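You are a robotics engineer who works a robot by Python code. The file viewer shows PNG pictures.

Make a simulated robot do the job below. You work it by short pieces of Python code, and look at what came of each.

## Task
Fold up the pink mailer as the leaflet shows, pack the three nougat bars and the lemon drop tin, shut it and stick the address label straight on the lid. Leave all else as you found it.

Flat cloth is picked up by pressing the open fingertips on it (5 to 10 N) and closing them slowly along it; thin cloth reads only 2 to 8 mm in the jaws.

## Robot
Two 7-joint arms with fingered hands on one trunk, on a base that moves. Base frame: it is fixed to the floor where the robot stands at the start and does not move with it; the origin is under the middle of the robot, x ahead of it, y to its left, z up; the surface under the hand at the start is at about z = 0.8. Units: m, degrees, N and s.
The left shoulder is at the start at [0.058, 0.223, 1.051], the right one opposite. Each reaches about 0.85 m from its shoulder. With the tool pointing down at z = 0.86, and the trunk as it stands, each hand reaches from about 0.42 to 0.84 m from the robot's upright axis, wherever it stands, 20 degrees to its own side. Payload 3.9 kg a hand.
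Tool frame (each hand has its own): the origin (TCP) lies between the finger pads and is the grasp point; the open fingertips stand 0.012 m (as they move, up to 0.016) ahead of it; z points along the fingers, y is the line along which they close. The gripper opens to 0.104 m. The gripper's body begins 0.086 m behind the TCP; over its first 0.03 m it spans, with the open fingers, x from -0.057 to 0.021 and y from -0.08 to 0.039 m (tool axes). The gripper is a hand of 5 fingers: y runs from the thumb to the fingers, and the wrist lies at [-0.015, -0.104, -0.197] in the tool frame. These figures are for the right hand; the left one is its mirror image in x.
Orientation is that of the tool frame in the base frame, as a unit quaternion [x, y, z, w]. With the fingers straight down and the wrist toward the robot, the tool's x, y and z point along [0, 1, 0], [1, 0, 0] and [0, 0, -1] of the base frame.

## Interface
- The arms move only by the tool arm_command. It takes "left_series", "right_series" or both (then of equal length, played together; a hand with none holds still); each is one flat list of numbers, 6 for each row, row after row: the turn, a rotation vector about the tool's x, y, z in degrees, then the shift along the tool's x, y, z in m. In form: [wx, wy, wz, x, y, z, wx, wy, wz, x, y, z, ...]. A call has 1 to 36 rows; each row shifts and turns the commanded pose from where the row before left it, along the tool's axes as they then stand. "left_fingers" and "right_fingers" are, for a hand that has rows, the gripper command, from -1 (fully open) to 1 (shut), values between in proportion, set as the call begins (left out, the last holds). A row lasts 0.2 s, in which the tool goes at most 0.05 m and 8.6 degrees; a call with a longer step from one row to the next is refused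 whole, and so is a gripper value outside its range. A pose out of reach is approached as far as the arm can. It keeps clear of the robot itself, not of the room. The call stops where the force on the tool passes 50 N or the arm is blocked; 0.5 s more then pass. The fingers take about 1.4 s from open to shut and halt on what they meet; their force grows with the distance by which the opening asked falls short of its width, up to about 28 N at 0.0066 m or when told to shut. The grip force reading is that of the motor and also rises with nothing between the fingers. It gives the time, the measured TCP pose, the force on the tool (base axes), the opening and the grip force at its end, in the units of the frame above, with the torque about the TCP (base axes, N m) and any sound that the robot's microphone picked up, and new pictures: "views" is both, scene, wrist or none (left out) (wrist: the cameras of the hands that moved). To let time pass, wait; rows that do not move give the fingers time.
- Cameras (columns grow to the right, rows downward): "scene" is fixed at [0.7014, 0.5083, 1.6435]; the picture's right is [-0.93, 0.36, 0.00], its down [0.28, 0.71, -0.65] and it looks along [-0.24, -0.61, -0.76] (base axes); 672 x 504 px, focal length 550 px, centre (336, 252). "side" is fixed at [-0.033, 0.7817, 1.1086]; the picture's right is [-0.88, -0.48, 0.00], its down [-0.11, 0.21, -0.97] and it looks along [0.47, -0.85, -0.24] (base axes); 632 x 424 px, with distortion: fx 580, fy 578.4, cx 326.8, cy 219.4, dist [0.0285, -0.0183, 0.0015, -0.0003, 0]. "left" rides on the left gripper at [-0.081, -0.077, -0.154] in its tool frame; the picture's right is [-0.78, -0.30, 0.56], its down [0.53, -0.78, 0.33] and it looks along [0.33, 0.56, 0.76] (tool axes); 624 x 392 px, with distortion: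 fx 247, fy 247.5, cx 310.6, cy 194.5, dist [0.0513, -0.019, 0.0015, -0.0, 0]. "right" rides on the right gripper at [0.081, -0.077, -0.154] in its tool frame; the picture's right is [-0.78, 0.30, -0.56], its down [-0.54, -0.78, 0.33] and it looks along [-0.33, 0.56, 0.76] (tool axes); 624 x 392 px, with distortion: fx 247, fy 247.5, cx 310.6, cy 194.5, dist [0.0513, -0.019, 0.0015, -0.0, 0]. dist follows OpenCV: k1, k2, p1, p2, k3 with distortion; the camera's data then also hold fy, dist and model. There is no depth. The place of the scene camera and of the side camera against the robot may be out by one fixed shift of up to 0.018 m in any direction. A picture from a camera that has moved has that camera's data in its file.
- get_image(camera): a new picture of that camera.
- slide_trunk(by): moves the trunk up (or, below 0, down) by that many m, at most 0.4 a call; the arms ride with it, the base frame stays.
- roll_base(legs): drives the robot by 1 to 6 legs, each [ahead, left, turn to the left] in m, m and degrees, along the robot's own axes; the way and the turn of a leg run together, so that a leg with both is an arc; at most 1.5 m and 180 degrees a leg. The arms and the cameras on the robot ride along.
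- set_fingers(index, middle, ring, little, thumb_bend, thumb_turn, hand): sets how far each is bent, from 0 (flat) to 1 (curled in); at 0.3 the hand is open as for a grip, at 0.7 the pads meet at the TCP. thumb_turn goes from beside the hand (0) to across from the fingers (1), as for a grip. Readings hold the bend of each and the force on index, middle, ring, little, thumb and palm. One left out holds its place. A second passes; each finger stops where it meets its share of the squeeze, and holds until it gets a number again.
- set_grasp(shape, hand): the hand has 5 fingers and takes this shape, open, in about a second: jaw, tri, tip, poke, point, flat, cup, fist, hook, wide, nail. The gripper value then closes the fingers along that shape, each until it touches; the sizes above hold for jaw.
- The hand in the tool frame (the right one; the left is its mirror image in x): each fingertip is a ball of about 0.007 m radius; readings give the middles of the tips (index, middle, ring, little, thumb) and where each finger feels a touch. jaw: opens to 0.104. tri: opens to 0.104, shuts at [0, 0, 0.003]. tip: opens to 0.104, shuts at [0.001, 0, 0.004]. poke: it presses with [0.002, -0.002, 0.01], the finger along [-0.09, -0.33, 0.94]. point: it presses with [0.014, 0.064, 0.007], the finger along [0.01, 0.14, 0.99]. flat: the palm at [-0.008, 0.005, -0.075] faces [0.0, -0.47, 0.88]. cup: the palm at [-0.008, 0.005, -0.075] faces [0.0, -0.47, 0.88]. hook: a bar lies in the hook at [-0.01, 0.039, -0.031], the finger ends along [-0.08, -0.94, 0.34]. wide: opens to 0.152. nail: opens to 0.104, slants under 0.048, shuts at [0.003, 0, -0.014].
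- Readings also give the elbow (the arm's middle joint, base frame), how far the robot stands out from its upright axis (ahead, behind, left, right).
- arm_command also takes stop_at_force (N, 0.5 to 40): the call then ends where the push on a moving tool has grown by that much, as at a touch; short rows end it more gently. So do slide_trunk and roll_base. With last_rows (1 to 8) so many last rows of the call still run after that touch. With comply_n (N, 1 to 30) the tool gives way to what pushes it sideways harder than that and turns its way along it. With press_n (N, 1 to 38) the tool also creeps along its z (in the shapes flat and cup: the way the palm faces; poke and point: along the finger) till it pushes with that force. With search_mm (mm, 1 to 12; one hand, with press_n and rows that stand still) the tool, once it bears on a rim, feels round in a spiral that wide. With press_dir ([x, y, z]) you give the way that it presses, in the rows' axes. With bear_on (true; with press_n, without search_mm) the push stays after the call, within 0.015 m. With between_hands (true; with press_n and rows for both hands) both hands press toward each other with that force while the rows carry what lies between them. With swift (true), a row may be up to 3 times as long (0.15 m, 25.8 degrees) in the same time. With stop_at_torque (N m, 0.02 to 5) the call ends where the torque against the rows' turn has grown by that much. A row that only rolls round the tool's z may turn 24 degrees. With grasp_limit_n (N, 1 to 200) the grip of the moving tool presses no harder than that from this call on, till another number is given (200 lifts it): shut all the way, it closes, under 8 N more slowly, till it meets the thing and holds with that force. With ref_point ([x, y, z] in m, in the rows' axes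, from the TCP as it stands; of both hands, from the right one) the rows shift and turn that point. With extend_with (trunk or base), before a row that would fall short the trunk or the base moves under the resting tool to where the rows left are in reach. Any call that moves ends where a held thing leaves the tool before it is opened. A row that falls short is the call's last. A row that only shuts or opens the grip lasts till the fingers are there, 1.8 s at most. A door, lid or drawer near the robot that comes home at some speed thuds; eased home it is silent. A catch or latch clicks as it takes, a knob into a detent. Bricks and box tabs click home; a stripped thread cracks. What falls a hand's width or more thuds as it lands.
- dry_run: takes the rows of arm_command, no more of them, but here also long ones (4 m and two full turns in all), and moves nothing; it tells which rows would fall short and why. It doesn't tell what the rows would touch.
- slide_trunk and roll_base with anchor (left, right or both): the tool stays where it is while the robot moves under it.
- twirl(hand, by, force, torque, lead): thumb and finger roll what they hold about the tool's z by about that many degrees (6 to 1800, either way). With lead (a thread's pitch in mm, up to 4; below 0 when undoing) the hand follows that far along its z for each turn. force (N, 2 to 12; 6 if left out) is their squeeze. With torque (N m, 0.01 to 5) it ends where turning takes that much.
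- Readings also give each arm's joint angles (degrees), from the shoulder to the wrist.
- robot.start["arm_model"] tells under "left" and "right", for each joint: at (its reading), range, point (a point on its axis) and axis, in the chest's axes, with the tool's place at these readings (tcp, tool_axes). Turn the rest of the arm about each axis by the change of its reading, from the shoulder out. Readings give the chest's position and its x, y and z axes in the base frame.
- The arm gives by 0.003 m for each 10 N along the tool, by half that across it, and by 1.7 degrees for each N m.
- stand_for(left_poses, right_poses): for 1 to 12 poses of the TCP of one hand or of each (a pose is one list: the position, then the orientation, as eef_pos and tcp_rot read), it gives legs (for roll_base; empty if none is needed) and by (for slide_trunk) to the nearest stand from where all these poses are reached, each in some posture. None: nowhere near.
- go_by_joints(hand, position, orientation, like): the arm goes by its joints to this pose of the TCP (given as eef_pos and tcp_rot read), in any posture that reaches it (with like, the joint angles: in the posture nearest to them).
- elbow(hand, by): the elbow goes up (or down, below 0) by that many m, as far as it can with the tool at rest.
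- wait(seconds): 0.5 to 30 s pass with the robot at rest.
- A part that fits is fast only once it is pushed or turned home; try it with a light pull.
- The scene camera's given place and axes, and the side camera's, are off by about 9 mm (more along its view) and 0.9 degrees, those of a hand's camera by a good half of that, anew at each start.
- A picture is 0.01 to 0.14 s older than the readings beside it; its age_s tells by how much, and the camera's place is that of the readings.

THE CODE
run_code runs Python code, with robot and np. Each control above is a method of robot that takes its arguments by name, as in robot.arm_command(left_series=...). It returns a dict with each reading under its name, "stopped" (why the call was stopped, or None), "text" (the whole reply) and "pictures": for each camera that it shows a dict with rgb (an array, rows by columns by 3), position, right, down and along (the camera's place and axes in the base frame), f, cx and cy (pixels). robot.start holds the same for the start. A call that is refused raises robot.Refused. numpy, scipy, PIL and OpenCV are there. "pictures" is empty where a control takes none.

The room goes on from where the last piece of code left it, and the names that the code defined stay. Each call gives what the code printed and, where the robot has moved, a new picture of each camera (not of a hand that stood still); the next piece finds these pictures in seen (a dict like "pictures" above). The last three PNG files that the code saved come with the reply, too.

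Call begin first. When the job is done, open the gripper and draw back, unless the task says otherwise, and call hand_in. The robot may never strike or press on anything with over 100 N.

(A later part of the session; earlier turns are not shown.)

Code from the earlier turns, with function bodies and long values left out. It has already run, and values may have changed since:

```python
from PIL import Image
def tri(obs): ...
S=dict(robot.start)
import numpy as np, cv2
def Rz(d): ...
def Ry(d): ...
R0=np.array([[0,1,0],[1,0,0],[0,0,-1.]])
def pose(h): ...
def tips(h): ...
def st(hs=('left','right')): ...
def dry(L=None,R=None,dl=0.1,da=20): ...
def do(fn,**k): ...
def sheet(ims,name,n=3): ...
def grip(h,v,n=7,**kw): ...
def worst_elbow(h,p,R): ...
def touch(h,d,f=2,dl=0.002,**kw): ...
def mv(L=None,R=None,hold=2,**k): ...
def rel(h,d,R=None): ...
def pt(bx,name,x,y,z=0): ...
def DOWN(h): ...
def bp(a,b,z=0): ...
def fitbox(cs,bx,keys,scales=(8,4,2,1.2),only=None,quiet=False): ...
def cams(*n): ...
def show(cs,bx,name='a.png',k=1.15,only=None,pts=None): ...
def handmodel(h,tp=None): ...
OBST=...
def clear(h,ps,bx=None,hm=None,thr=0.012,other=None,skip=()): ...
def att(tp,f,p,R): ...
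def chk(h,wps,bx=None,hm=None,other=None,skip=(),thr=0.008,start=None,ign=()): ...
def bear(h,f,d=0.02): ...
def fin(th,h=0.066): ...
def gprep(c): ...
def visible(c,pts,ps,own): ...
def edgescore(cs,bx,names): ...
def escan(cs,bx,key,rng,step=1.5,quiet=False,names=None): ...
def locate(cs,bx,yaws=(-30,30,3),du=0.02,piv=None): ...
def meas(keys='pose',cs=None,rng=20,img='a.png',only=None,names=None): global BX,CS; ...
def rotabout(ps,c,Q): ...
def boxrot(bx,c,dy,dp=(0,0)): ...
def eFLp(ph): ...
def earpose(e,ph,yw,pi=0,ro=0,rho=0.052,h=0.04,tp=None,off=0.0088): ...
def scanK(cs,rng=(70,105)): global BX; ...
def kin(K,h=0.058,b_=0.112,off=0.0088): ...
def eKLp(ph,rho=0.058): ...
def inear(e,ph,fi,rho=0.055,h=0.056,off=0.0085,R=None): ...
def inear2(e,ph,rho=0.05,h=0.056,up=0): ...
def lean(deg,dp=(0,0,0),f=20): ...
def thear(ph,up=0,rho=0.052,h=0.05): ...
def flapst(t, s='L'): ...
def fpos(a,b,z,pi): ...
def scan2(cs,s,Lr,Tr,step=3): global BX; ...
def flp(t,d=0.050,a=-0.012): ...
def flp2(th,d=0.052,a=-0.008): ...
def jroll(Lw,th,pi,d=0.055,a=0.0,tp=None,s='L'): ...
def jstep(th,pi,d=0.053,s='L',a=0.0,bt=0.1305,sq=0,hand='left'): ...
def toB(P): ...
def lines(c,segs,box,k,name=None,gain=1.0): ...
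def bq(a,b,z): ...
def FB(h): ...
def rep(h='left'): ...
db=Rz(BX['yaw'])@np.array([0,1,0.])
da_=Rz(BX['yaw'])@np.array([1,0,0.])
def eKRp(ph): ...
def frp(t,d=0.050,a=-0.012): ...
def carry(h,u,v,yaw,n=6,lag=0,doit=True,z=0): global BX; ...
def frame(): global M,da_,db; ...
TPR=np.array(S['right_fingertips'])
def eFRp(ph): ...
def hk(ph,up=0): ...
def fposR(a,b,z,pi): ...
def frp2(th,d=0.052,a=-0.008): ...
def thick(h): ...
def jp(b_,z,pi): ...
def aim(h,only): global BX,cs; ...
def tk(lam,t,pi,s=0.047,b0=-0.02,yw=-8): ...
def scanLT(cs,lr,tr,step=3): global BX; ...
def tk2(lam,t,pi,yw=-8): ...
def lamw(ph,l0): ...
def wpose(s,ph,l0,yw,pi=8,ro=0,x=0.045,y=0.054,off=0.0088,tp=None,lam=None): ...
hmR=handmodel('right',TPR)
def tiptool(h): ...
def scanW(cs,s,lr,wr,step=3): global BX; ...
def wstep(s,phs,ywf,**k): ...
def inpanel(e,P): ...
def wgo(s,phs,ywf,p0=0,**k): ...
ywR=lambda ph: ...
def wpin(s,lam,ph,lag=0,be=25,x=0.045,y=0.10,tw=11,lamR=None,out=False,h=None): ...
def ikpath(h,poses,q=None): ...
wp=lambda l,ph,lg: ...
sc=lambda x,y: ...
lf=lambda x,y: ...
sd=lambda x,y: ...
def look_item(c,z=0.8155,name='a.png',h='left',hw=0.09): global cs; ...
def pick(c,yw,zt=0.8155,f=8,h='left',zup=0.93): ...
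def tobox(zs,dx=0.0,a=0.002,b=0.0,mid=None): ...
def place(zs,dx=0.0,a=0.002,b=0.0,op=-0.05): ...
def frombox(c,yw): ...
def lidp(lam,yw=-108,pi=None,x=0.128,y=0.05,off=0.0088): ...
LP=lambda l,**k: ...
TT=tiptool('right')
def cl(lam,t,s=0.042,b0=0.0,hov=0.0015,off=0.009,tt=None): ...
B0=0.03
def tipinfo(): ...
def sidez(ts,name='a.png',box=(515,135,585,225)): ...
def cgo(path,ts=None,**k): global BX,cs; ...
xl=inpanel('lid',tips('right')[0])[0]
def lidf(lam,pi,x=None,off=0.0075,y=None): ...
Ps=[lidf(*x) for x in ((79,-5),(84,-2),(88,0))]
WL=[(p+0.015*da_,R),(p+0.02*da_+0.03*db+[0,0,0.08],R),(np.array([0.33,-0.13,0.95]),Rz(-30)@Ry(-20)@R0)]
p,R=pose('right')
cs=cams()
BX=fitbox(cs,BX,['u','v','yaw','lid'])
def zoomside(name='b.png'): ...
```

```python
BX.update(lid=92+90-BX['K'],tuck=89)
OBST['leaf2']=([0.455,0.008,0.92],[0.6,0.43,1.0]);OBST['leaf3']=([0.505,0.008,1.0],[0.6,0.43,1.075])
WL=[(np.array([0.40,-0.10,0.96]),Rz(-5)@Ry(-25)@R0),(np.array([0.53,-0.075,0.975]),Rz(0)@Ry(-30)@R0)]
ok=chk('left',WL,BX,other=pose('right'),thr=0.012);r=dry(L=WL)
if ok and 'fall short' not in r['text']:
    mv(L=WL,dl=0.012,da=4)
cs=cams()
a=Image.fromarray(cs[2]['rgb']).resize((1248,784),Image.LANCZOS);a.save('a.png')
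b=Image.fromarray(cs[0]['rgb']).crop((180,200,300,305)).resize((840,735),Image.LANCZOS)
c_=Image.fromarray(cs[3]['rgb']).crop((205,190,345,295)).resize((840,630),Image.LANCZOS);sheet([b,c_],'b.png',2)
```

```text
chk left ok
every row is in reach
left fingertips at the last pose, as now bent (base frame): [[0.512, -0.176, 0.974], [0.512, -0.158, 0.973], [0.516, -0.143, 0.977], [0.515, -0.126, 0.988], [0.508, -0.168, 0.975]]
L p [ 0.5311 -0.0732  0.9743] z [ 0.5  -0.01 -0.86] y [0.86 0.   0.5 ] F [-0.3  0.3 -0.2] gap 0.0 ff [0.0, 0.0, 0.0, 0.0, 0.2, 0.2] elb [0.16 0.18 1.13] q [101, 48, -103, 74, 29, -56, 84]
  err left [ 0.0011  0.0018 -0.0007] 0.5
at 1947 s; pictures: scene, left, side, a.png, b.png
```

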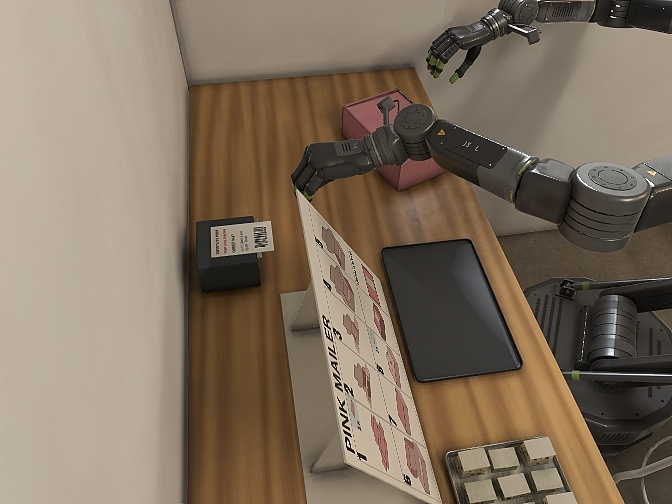

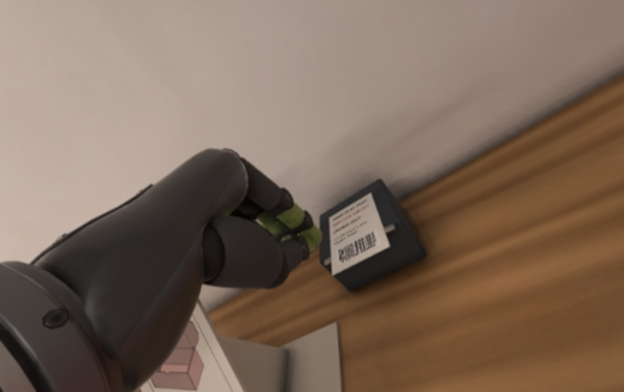

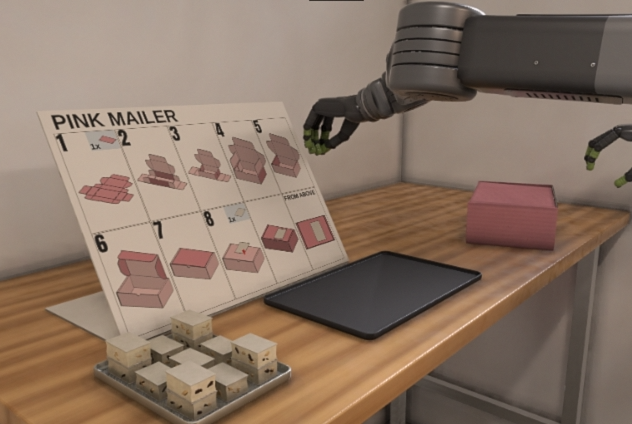

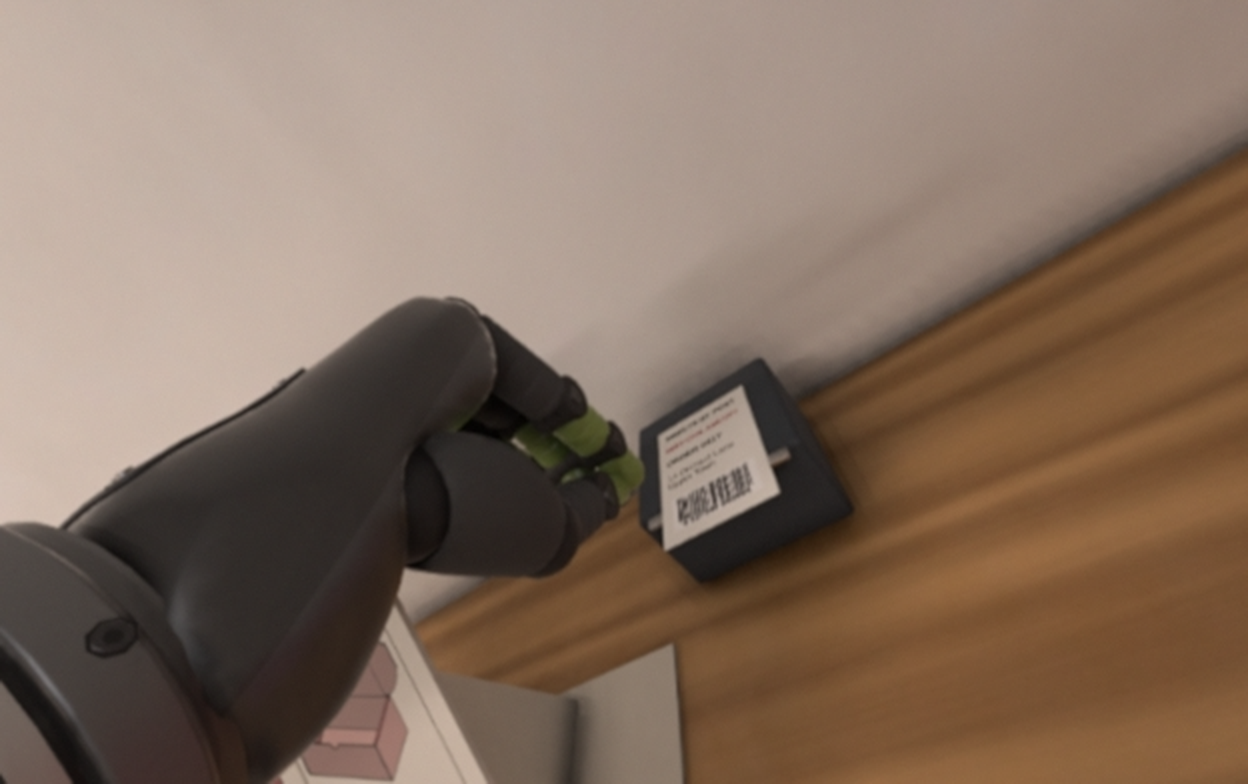

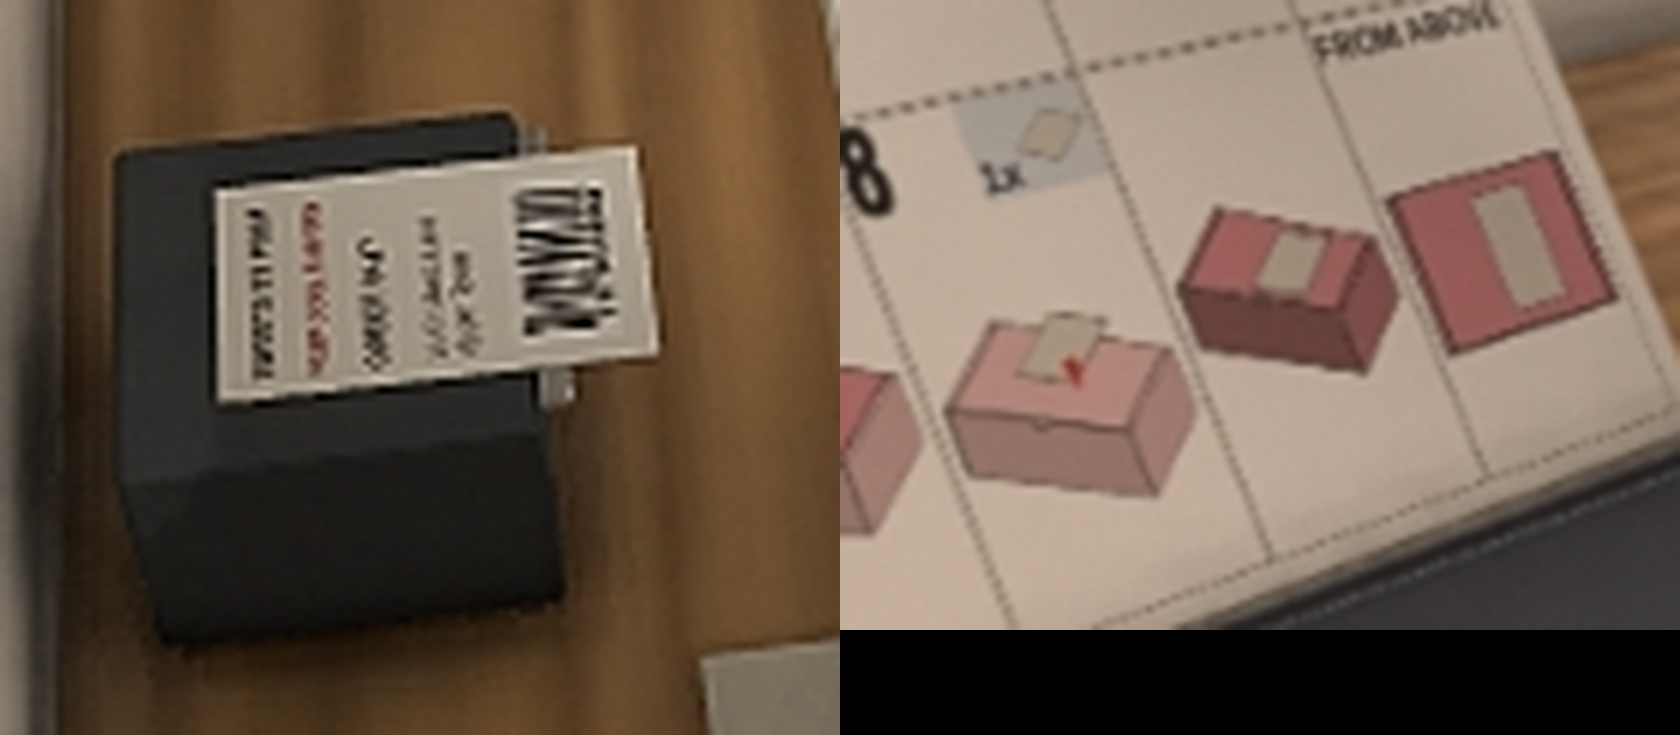

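```python
sc=lambda x,y:(cs[0],(180+x/7-.5,200+y/7-.5));lf=lambda x,y:(cs[2],(x/2-.5,y/2-.5))
LC=[]
for n,a,b in (('FR',(215,190),(743,386)),('NR',(636,147),(781,493)),('NL',(660,353),(665,550)),('FL',(220,404),(658,432)),('barR',(530,133),(789,453)),('barL',(558,400),(650,526)),('dFR',(115,155),(760,358)),('dNR',(513,110),(795,440)),('dFL',(122,487),(640,430)),('bNL',(565,598),(703,581))):
    r=tri([sc(*a),lf(*b)]);print(n,np.round(r[0],4),np.round(r[1],4));LC.append(r[0])
LC=np.array(LC);print([round(np.linalg.norm(LC[i]-LC[(i+1)%4]),4) for i in range(4)])
```

```text
FR [ 0.7116 -0.1071  0.8737] [0.0007 0.0007]
NR [ 0.5959 -0.1059  0.8733] [0.0008 0.0008]
NL [ 0.5966 -0.0285  0.8743] [0.0009 0.0009]
FL [ 0.7129 -0.0296  0.8759] [0.001 0.001]
barR [ 0.6246 -0.118   0.8709] [0.0009 0.0009]
barL [ 0.6243 -0.0171  0.8729] [0.0014 0.0014]
dFR [ 0.7387 -0.1268  0.8713] [0.001 0.001]
dNR [ 0.6286 -0.1248  0.8739] [0.0009 0.0009]
dFL [ 0.7388 -0.0086  0.8719] [0.0007 0.0007]
bNL [ 0.6309 -0.0101  0.7991] [0.0001 0.0001]
[np.float64(0.1157), np.float64(0.0774), np.float64(0.1163), np.float64(0.0776)]
at 1947 s; pictures: none, as the robot has not moved
```

```python
OBST['disp']=([0.62,-0.128,0.8],[0.742,-0.006,0.872])
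BX0=dict(BX)
TTRI=np.array([[-0.008,0.007,0.004],[0.008,0.007,0.004],[0.025,-0.005,-0.06],[0.0365,-0.007,-0.065],[0,-0.008,0.003]]);hmT=handmodel('left',TTRI)
for pi in (-55,-63,-70):
    g=(np.array([0.606,-0.0677,0.876]),Rz(0)@Ry(pi)@R0)
    print(pi,clear('left',g,None,hm=hmT,thr=0.04),ikpath('left',[g]))
for (u,v,yw) in ((0.276,-0.364,0),(0.28,-0.35,-20),(0.28,-0.35,-35),(0.27,-0.32,-25)):
    BX=dict(BX0,u=u,v=v,yaw=yw)
    g=(bp(-0.047,-0.019,0.112),Rz(yw)@Ry(-70)@R0)
    print((u,v,yw),ikpath('left',[g]),clear('left',g,BX,hm=hmT,thr=0.02))
    for hd,pi in ((35,5),(20,15)):
        r_=att(TPR,0,bp(0.045,-0.019,0.088),Rz(hd)@Ry(pi)@R0);print('   R',ikpath('right',[r_]),worst_elbow('right',*r_),clear('right',r_,None,hm=hmR,other=g,thr=0.03))
BX=dict(BX0)
```

```text
-55 [(3, 'indexD', 'disp'), (3, 'middleD', 'disp'), (8, 'thumbD', 'disp'), (13, 'wrist', 'leaf1'), (20, 'indexM', 'disp'), (20, 'middleM', 'disp'), (20, 'wrist', 'tray')] [([83, 32, -113, 40, -17, -47, 132], np.float64(0.0))]
-63 [(-11, 'wrist', 'tray'), (4, 'indexD', 'disp'), (4, 'middleD', 'disp'), (7, 'thumbD', 'disp'), (12, 'wrist', 'leaf0'), (13, 'wrist', 'leaf1'), (16, 'wrist', 'table')] [([80, 27, -121, 33, -21, -52, 144], np.float64(0.0))]
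-70 [(-38, 'wrist', 'tray'), (-11, 'wrist', 'table'), (5, 'indexD', 'disp'), (5, 'middleD', 'disp'), (6, 'thumbD', 'disp'), (6, 'wrist', 'leaf0'), (8, 'cuff', 'tray')] [([76, 20, -131, 19, -20, -54, 154], np.float64(0.0))]
(0.276, -0.364, 0) [([77, -7, -109, 64, -20, -112, 108], np.float64(0.0))] [(7, 'thumbP', 'F'), (10, 'thumbD', 'F'), (12, 'thumbP', 'lid'), (12, 'thumbP', 'tuck'), (14, 'thumbD', 'lid'), (14, 'thumbD', 'tuck'), (18, 'thumbB', 'F')]
   R [([87, 3, -65, 27, 87, -71, -48], np.float64(0.0))] (np.float64(-0.449), np.float64(0.622)) [(13, 'thumbP', 'otherhand'), (15, 'thumbD', 'otherhand'), (24, 'thumbB', 'otherhand'), (27, 'indexP', 'otherhand'), (27, 'palm', 'otherhand')]
   R [([90, 5, -73, 39, 81, -75, -19], np.float64(0.0))] (np.float64(-0.453), np.float64(0.608)) [(-13, 'thumbP', 'otherhand'), (-11, 'thumbD', 'otherhand'), (-7, 'thumbB', 'otherhand'), (19, 'palm', 'otherhand'), (20, 'indexP', 'otherhand'), (21, 'middleM', 'otherhand'), (21, 'middleP', 'otherhand')]
(0.28, -0.35, -20) [([82, 10, -116, 90, -27, -104, 115], np.float64(0.0))] [(7, 'thumbP', 'F'), (10, 'thumbD', 'F'), (12, 'thumbP', 'lid'), (12, 'thumbP', 'tuck'), (14, 'thumbD', 'lid'), (14, 'thumbD', 'tuck'), (18, 'thumbB', 'F')]
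   R [([86, 6, -66, 32, 88, -71, -46], np.float64(0.0))] (np.float64(-0.46), np.float64(0.617)) []
   R [([89, 6, -74, 42, 81, -75, -18], np.float64(0.0))] (np.float64(-0.461), np.float64(0.603)) [(17, 'thumbP', 'otherhand'), (18, 'thumbD', 'otherhand'), (27, 'thumbB', 'otherhand')]
(0.28, -0.35, -35) [([81, 23, -115, 99, -40, -89, 119], np.float64(0.0))] [(7, 'thumbP', 'F'), (10, 'thumbD', 'F'), (12, 'thumbP', 'lid'), (12, 'thumbP', 'tuck'), (14, 'thumbD', 'lid'), (14, 'thumbD', 'tuck'), (18, 'thumbB', 'F')]
   R [([85, 9, -66, 36, 88, -71, -44], np.float64(0.0))] (np.float64(-0.475), np.float64(0.611)) []
   R [([89, 9, -74, 46, 81, -75, -16], np.float64(0.0))] (np.float64(-0.474), np.float64(0.596)) []
(0.27, -0.32, -25) [([81, 19, -116, 101, -34, -102, 114], np.float64(0.0))] [(7, 'thumbP', 'F'), (10, 'thumbD', 'F'), (12, 'thumbP', 'lid'), (12, 'thumbP', 'tuck'), (14, 'thumbD', 'lid'), (14, 'thumbD', 'tuck'), (18, 'thumbB', 'F')]
   R [([84, 11, -69, 46, 87, -69, -36], np.float64(0.0))] (np.float64(-0.483), np.float64(0.595)) []
   R [([89, 9, -76, 53, 80, -75, -9], np.float64(0.0))] (np.float64(-0.474), np.float64(0.583)) [(24, 'thumbP', 'otherhand'), (25, 'thumbD', 'otherhand')]
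at 1947 s; pictures: none, as the robot has not moved
```

```python
OBST['tray']=([0.19,-0.06,0.8],[0.385,0.245,0.811])
grip('right',1,n=6,grasp_limit_n=200)
hmLc=handmodel('left');hmRc=handmodel('right')
def contact(h,bx,a,side,hd,pi,z=0.05,inter=0.0):
    R=Rz(hd)@Ry(pi)@R0;hm=hmLc if h=='left' else hmRc
    for b in np.arange(0.165,0.12,-0.001):
        ps=(pt(bx,'base',a,side*b,z),R);c=[x[0] for x in clear(h,ps,bx,hm=hm,thr=0.003) if x[2] not in OBST]
        if c and min(c)<=0: break
    return (pt(bx,'base',a,side*(b-inter),z),R),b
def turnplan(ts,b1,inter=0.001):
    out=[]
    for t in ts:
        bx=dict(BX,**{k:BX[k]+(b1[k]-BX[k])*t for k in ('u','v','yaw')})
        l,bl=contact('left',bx,0.048,1,np.clip(bx['yaw']-75,-88,0),-35,inter=inter);r_,br=contact('right',bx,-0.045,-1,np.clip(bx['yaw']+65,0,48),-30,inter=inter)
        out.append((l,r_,bx));print(round(bx['yaw']),round(bl,3),round(br,3),ikpath('left',[l]),ikpath('right',[r_]),worst_elbow('right',*r_))
    return out
TP=turnplan([0,0.25,0.5,0.75,1],dict(u=0.272,v=-0.335,yaw=-28))
```

```text
20 0.144 0.142 [([78, 58, -97, 110, -11, -31, 94], np.float64(0.0))] [([81, 5, -38, 7, 107, -69, -96], np.float64(0.029))] (None, np.float64(0.6928742881163493))
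8 0.144 0.144 [([74, 58, -90, 97, 7, -5, 71], np.float64(0.0))] [([80, 7, -35, 7, 104, -74, -96], np.float64(0.015))] (None, np.float64(0.6634989741910138))
-4 0.144 0.145 [([88, 53, -108, 80, 14, 19, 68], np.float64(0.0))] [([77, 10, -38, 13, 108, -78, -93], np.float64(0.0))] (np.float64(-0.483), np.float64(0.63))
-16 0.144 0.145 [([90, 44, -113, 61, 12, 39, 72], np.float64(0.0))] [([66, 21, -43, 46, 111, -70, -78], np.float64(0.0))] (np.float64(-0.541), np.float64(0.595))
-28 0.144 0.145 [([89, 38, -113, 49, 12, 45, 74], np.float64(0.0))] [([57, 33, -48, 75, 106, -49, -58], np.float64(0.0))] (np.float64(-0.575), np.float64(0.524))
at 1950 s; pictures: scene, right, side
```

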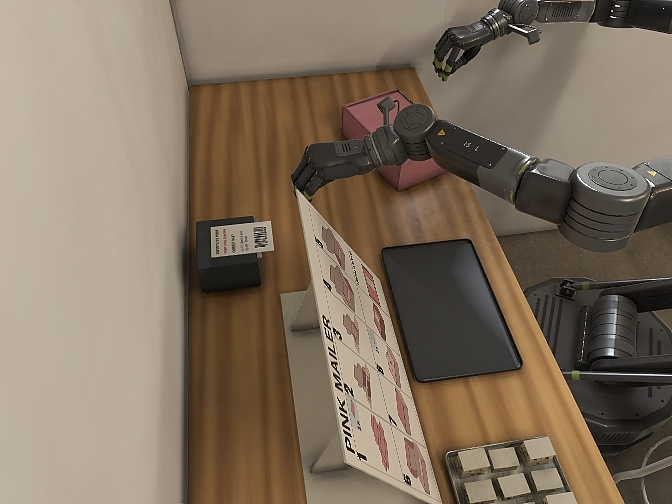

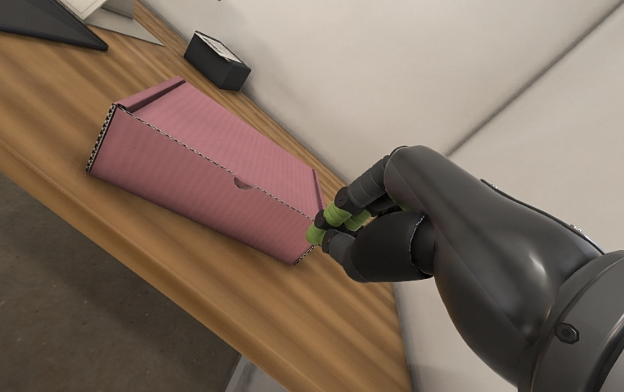

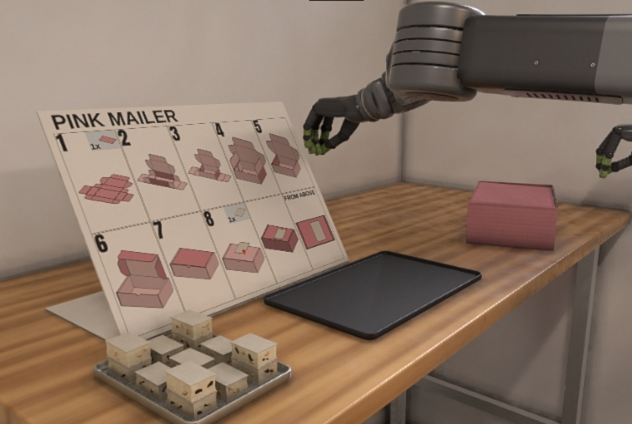

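```python
def turnplan(ts,b1,inter=0.001):
    out=[]
    for t in ts:
        bx=dict(BX,**{k:BX[k]+(b1[k]-BX[k])*t for k in ('u','v','yaw')})
        l,bl=contact('left',bx,0.048,1,np.clip(bx['yaw']-75,-88,0),-35,inter=inter);r_,br=contact('right',bx,-0.052,-1,np.interp(bx['yaw'],[-28,20],[25,32]),-42,inter=inter,z=0.052)
        out.append((l,r_,bx));print(round(bx['yaw']),round(bl,3),round(br,3),ikpath('left',[l])[0][1],ikpath('right',[r_]),worst_elbow('right',*r_),clear('right',r_,bx,hm=hmRc,thr=0.003))
    return out
TP=turnplan([0,0.2,0.4,0.6,0.8,1],dict(u=0.272,v=-0.335,yaw=-28))
l0_,r0_,_=TP[0]
WL=[(np.array([0.38,-0.11,0.95]),Rz(-20)@Ry(-30)@R0),(l0_[0]+0.03*db+[0,0,0.06],l0_[1]),(l0_[0]+0.015*db,l0_[1])]
WR=[(r0_[0]-0.03*db-0.05*da_+[0,0,0.03],r0_[1]),(r0_[0]-0.015*db,r0_[1])]
o1=chk('left',WL,BX,other=pose('right'));o2=chk('right',WR,BX,other=pose('left'));print([worst_elbow('right',*w) for w in WR])
r1=dry(L=WL+[x[0] for x in TP]);r2=dry(R=WR+[x[1] for x in TP])
```

```text
20 0.144 0.139 0.0 [([76, 6, -27, 7, 113, -63, -100], np.float64(0.004))] (None, np.float64(0.6383937821878419)) [(-1, 'indexM', 'R'), (0, 'indexD', 'R'), (0, 'indexM', 'R1'), (2, 'indexM', 'eFR'), (3, 'indexD', 'eFR')]
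11 0.144 0.14 0.0 [([63, 16, -32, 37, 113, -56, -85], np.float64(0.0))] (np.float64(-0.524), np.float64(0.61)) [(-1, 'indexM', 'R'), (0, 'indexD', 'R'), (1, 'indexM', 'R1'), (2, 'indexM', 'eFR'), (3, 'indexD', 'eFR')]
1 0.144 0.141 0.0 [([56, 22, -34, 54, 112, -50, -76], np.float64(0.0))] (np.float64(-0.551), np.float64(0.58)) [(-1, 'indexM', 'R'), (0, 'indexD', 'R'), (1, 'indexM', 'R1'), (2, 'indexM', 'eFR'), (3, 'indexD', 'eFR')]
-9 0.144 0.141 0.0 [([51, 27, -36, 67, 110, -44, -69], np.float64(0.0))] (np.float64(-0.568), np.float64(0.549)) [(-1, 'indexD', 'R'), (-1, 'indexM', 'R'), (1, 'indexM', 'R1'), (1, 'indexM', 'eFR'), (2, 'indexD', 'eFR')]
-18 0.144 0.142 0.0 [([46, 31, -38, 77, 108, -38, -63], np.float64(0.0))] (np.float64(-0.578), np.float64(0.517)) [(-1, 'indexM', 'R'), (0, 'indexD', 'R'), (2, 'indexM', 'R1'), (2, 'indexM', 'eFR'), (3, 'indexD', 'eFR')]
-28 0.144 0.142 0.0 [([44, 36, -42, 87, 104, -31, -55], np.float64(0.0))] (np.float64(-0.584), np.float64(0.485)) [(-1, 'indexM', 'R'), (0, 'indexD', 'R'), (1, 'indexM', 'R1'), (2, 'indexD', 'eFR'), (2, 'indexM', 'eFR')]
chk left ok
 wp 0 ik 0.0 elb -0.501 [(-17, 'wrist', 'wallR')]
 wp 1 ik 0.009 elb None [(-11, 'wrist', 'wallR')]
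chk right see above
[(np.float64(-0.501), np.float64(0.631)), (None, np.float64(0.6504446127588558))]
every row is in reach
left fingertips at the last pose, as now bent (base frame): [[0.326, -0.302, 0.851], [0.343, -0.301, 0.85], [0.359, -0.304, 0.854], [0.375, -0.302, 0.865], [0.334, -0.297, 0.852]]
right hand would fall short: row 3, 4 (row 3: joint 4 at its end (1 is at the shoulder); short by 0.051 m and 0.0 degrees; another posture of the arm reaches the last pose; with extend_with the robot looks for a place from which the rows are in reach)
right fingertips at the last pose, as now bent (base frame): [[0.08, -0.448, 0.852], [0.084, -0.465, 0.853], [0.087, -0.483, 0.856], [0.085, -0.498, 0.866], [0.08, -0.457, 0.857]]
at 1950 s; pictures: scene, side
```

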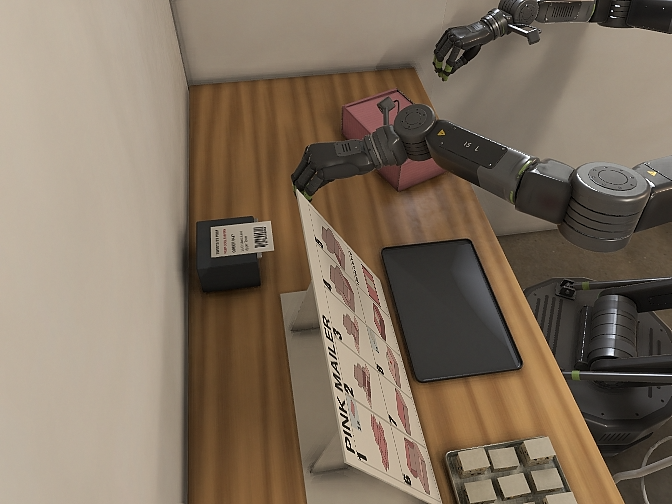

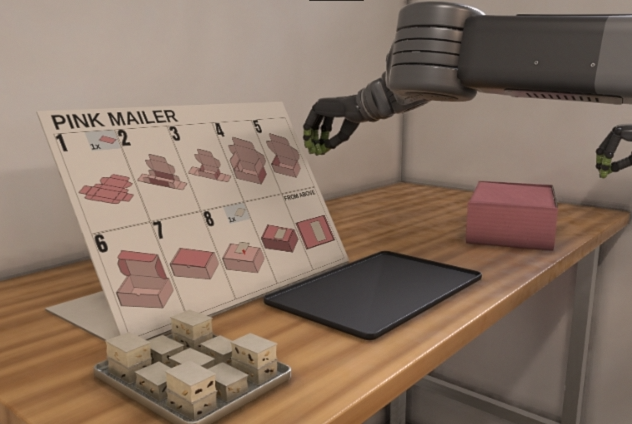

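```python
def turnplan(ts,b1):
    out=[]
    for t in ts:
        bx=dict(BX,**{k:BX[k]+(b1[k]-BX[k])*t for k in ('u','v','yaw')})
        l=(pt(bx,'base',0.0945,0.018,0.054),Rz(bx['yaw'])@Ry(10)@Rz(np.interp(t,[0,1],[-82,-72]))@R0)
        r_=(pt(bx,'base',-0.0955,0.108,0.055),Rz(bx['yaw']+np.interp(t,[0,1],[-3,8]))@Ry(-52)@R0)
        out.append((l,r_,bx));print(round(bx['yaw']),ikpath('left',[l]),ikpath('right',[r_])[0][1],worst_elbow('right',*r_),clear('left',l,bx,hm=hmLc,thr=0.005),clear('right',r_,bx,hm=hmRc,thr=0.003,other=l))
    return out
TP=turnplan([0,0.2,0.4,0.6,0.8,1],dict(u=0.275,v=-0.325,yaw=-28))
l0_,r0_,_=TP[0]
WL=[(np.array([0.40,-0.13,0.96]),Rz(-20)@Ry(-25)@R0),(l0_[0]+0.015*da_+0.04*db+[0,0,0.08],l0_[1]),(l0_[0]+0.012*da_+0.01*db,l0_[1])]
WR=[(r0_[0]-0.05*da_-0.05*db+[0,0,0.02],r0_[1]),(r0_[0]-0.012*da_,r0_[1])]
o1=chk('left',WL,BX,other=pose('right'));o2=chk('right',WR,BX,other=WL[-1])
r1=dry(L=WL+[x[0] for x in TP]);r2=dry(R=WR+[x[1] for x in TP])
```

```text
20 [([82, 18, -68, 41, 85, -59, -12], np.float64(0.0))] 0.0 (np.float64(-0.563), np.float64(0.409)) [(2, 'indexD', 'K')] [(1, 'middleM', 'F'), (2, 'middleD', 'F'), (3, 'indexM', 'L')]
11 [([85, 8, -58, 20, 85, -64, -33], np.float64(0.0))] 0.0 (np.float64(-0.541), np.float64(0.403)) [(2, 'indexD', 'K'), (5, 'thumbP', 'K')] [(0, 'middleM', 'F'), (1, 'middleD', 'F'), (3, 'indexM', 'L')]
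1 [([88, 3, -53, 7, 85, -66, -47], np.float64(0.008))] 0.0 (np.float64(-0.51), np.float64(0.41)) [(3, 'indexD', 'K'), (4, 'thumbP', 'K'), (5, 'thumbP', 'lid')] [(0, 'middleM', 'F'), (1, 'middleD', 'F'), (3, 'indexM', 'L')]
-9 [([88, 2, -54, 7, 87, -67, -54], np.float64(0.018))] 0.0 (np.float64(-0.472), np.float64(0.429)) [(3, 'indexD', 'K'), (4, 'thumbP', 'K'), (4, 'thumbP', 'lid')] [(0, 'middleM', 'F'), (1, 'middleD', 'F')]
-18 [([88, 2, -55, 7, 89, -68, -60], np.float64(0.026))] 0.0 (np.float64(-0.428), np.float64(0.459)) [(3, 'indexD', 'K'), (3, 'thumbP', 'K'), (3, 'thumbP', 'lid'), (5, 'thumbD', 'K')] [(-1, 'middleM', 'F'), (0, 'middleD', 'F'), (2, 'ringM', 'F'), (3, 'ringD', 'F')]
-28 [([89, 1, -66, 7, 99, -70, -66], np.float64(0.033))] 0.0 (np.float64(-0.382), np.float64(0.495)) [(3, 'indexD', 'K'), (3, 'thumbP', 'K'), (3, 'thumbP', 'lid'), (4, 'thumbD', 'K')] [(-1, 'middleM', 'F'), (0, 'middleD', 'F'), (1, 'ringM', 'F'), (2, 'ringD', 'F')]
chk left ok
chk right ok
left hand would fall short: row 9, 10, 11, 12 (row 9: the arm is stretched; short by 0.008 m and 7.0 degrees; no clear posture reaches the last pose from here; it does with the base 0.1 m ahead and 0.0 to the left and the trunk moved by -0.15; with extend_with the robot looks for a place from which the rows are in reach)
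left fingertips at the last pose, as now bent (base frame): [[0.289, -0.416, 0.852], [0.306, -0.419, 0.85], [0.32, -0.428, 0.85], [0.336, -0.436, 0.859], [0.297, -0.415, 0.855]]
every row is in reach
right fingertips at the last pose, as now bent (base frame): [[0.211, -0.221, 0.857], [0.202, -0.236, 0.857], [0.191, -0.25, 0.86], [0.178, -0.259, 0.87], [0.205, -0.227, 0.861]]
at 1950 s; pictures: scene, side
```

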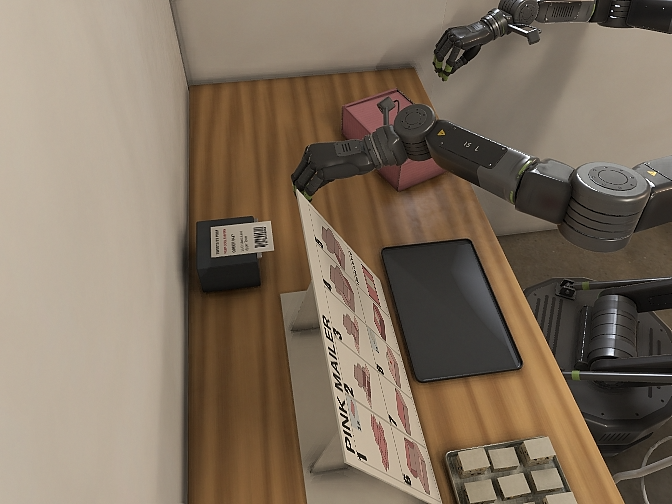

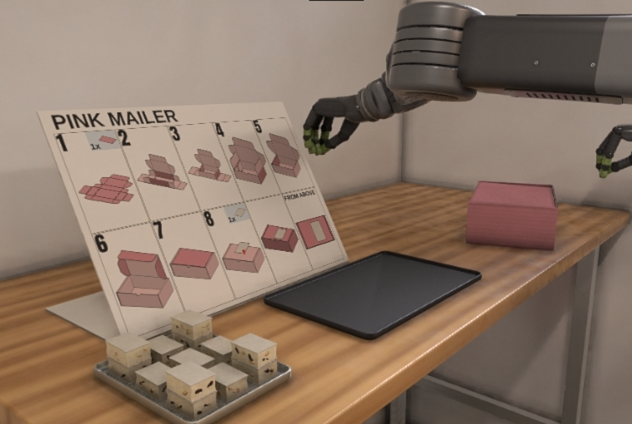

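```python
Rp=Rz(-45)@Ry(-10)@R0
WL=[(np.array([0.38,-0.15,0.96]),Rz(-20)@Ry(-25)@R0),(bp(0,-0.005,0.125),Rp),(bp(0,-0.005,0.105),Rp)]
o1=chk('left',WL,BX,other=pose('right'));o2=chk('right',WR,BX,other=WL[-1])
if o1 and o2:
    mv(L=WL,dl=0.015,da=5);mv(R=WR,dl=0.012,da=4)
    bear('left',6,d=0.025)
    cs=cams();BX=fitbox(cs,BX,['u','v','yaw']);frame()
    pl,Rl=pose('left');loc=toB(pl)[0];print(loc)
    def turnplan(ts,b1):
        out=[]
        for t in ts:
            bx=dict(BX,**{k:BX[k]+(b1[k]-BX[k])*t for k in ('u','v','yaw')})
            l=(pt(bx,'base',loc[0],loc[1],loc[2]-0.0015),Rz((bx['yaw']-BX['yaw'])*0.6)@Rl)
            r_=(pt(bx,'base',-0.0945,0.106,0.055),Rz(bx['yaw']+np.interp(bx['yaw'],[-28,20],[8,-3]))@Ry(-52)@R0)
            out.append((l,r_,bx));print(round(bx['yaw']),ikpath('left',[l])[0][1],ikpath('right',[r_])[0][1],clear('right',r_,None,hm=hmRc,thr=0.02,other=l))
        return out
    TP=turnplan(np.linspace(0,1,9),dict(u=0.273,v=-0.333,yaw=-29))
    r=dry(L=[x[0] for x in TP],R=[x[1] for x in TP])
```

```text
chk left ok
chk right ok
L p [ 0.2766 -0.3698  0.9065] z [ 0.12 -0.11 -0.99] y [ 0.7  -0.7   0.17] F [0.4 0.5 0.7] gap 0.0 ff [0.0, 0.0, 0.0, 0.1, 0.0, 0.1] elb [0.16 0.04 1.13] q [100, 22, -103, 80, 56, -50, 61]
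R p [ 0.1391 -0.2988  0.8589] z [ 0.75  0.24 -0.62] y [0.59 0.18 0.79] F [-0.1  0.2  0.8] gap 0.0 ff [0.0, 0.0, 0.0, 0.1, 0.1, 0.0] elb [-0.35 -0.46  0.84] q [27, 27, -44, 109, 33, -15, 3]
  err right [0.0017 0.0015 0.0024] 0.5
STOPPED stopped in row 14 (left hand): the force on the tool changed by as much as was asked; the commanded pose now lies on the row's line, as far along as the tool got
L p [ 0.2799 -0.3683  0.8899] z [ 0.13 -0.12 -0.98] y [ 0.7  -0.7   0.17] F [-0.1 -1.1  7.2] gap 0.0 ff [0.1, 0.1, 0.1, 0.1, 0.0, 0.0] elb [0.16 0.03 1.12] q [98, 22, -103, 79, 54, -49, 62]
fit {'u': 0.2749, 'v': -0.3641, 'yaw': 20.8} inl [189, 409, 697, 145] / [362, 693, 958, 816] med 0.3
[ 0.00322691 -0.00562615  0.0884    ]
21 0.0 0.0 []
15 0.0 0.0 []
8 0.0 0.0 []
2 0.0 0.0 []
-4 0.0 0.0 []
-10 0.0 0.0 []
-17 0.0 0.0 []
-23 0.0 0.0 []
-29 0.0 0.0 []
every row is in reach
left fingertips at the last pose, as now bent (base frame): [[0.2, -0.389, 0.881], [0.216, -0.385, 0.881], [0.232, -0.386, 0.885], [0.248, -0.385, 0.897], [0.206, -0.384, 0.884]]
right fingertips at the last pose, as now bent (base frame): [[0.21, -0.232, 0.857], [0.2, -0.246, 0.858], [0.189, -0.261, 0.86], [0.175, -0.269, 0.87], [0.203, -0.237, 0.861]]
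at 1966 s; pictures: scene, right, left, side
```

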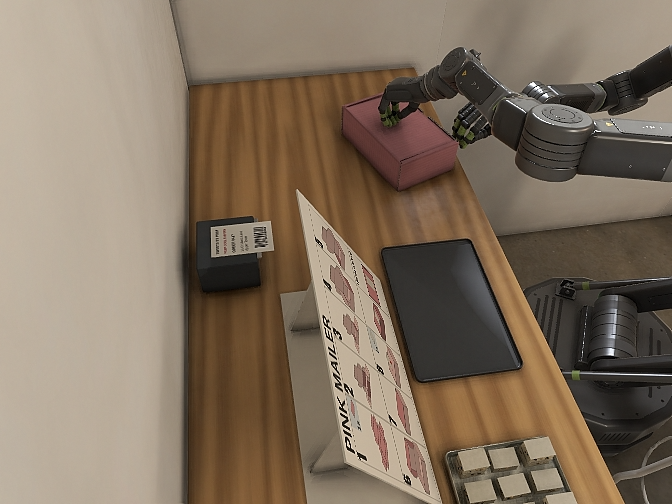

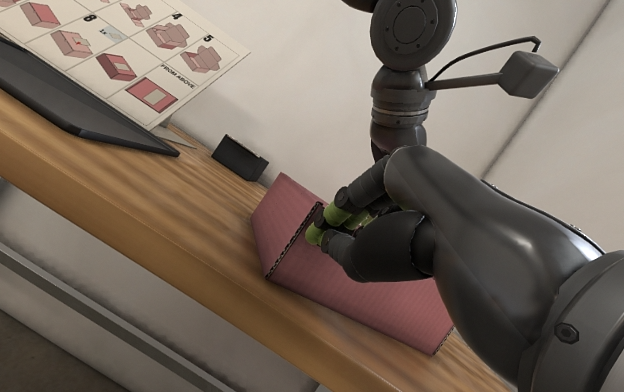

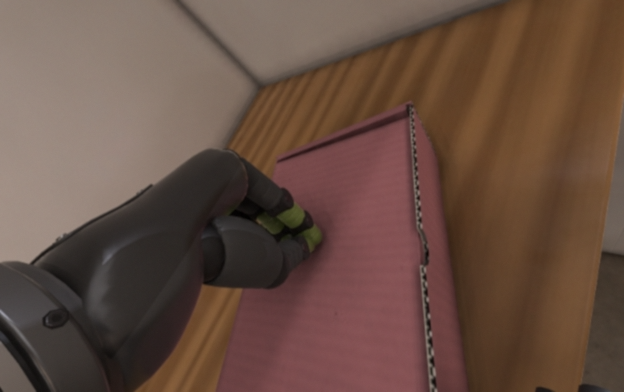

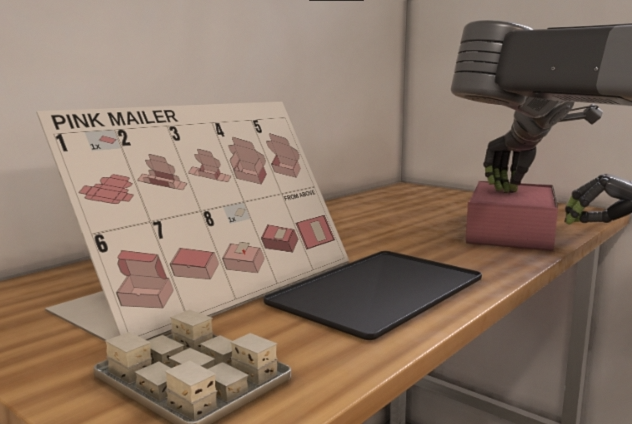

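```python
TP=[((x[0][0]+[0,0,0.0015],x[0][1]),x[1],x[2]) for x in TP]
mv(L=[x[0] for x in TP[:5]],R=[x[1] for x in TP[:5]],dl=0.004,da=2,stop_at_force=12)
BX=dict(TP[4][2]);cs=cams();BX=locate(cs,BX,yaws=(-9,10,3));BX=fitbox(cs,BX,['u','v','yaw']);frame();show(cs,BX,'a.png',only=['base','F','K','L','R','lid']);st();print(TP[4][2]['u'],TP[4][2]['v'],TP[4][2]['yaw'])
```

```text
L p [ 0.2776 -0.3533  0.8887] z [ 0.09 -0.15 -0.99] y [ 0.5  -0.85  0.17] F [1.6 0.1 5.3] gap 0.0 ff [0.1, 0.0, 0.1, 0.1, 0.1, 0.0] elb [0.16 0.06 1.12] q [98, 27, -102, 80, 67, -38, 39]
R p [ 0.1875 -0.2363  0.8561] z [ 0.79 -0.02 -0.61] y [ 0.61 -0.02  0.79] F [-1.8 -1.7  1.1] gap 0.0 ff [0.1, 2.4, 0.0, 0.1, 0.0, 0.0] elb [-0.32 -0.26  0.79] q [12, -8, -34, 104, -12, -25, 8]
fit {'u': 0.2941, 'v': -0.3446, 'yaw': 8.6} inl [176, 376, 639, 140] / [350, 626, 841, 841] med 0.32
fit {'u': 0.2941, 'v': -0.3448, 'yaw': 8.7} inl [176, 376, 639, 140] / [350, 626, 841, 841] med 0.29
L p [ 0.2776 -0.3533  0.8887] z [ 0.09 -0.15 -0.99] y [ 0.5  -0.85  0.17] F [1.6 0.1 5.3] gap 0.0 ff [0.1, 0.0, 0.1, 0.1, 0.1, 0.0] elb [0.16 0.06 1.12] q [98, 27, -102, 80, 67, -38, 39]
R p [ 0.1875 -0.2363  0.8561] z [ 0.79 -0.02 -0.61] y [ 0.61 -0.02  0.79] F [-1.8 -1.7  1.1] gap 0.0 ff [0.1, 2.4, 0.0, 0.1, 0.0, 0.0] elb [-0.32 -0.26  0.79] q [12, -8, -34, 104, -12, -25, 8]
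0.27394110249606246 -0.34857300587268536 -4.098903971923345
at 1971 s; pictures: scene, right, left, side, a.png
```

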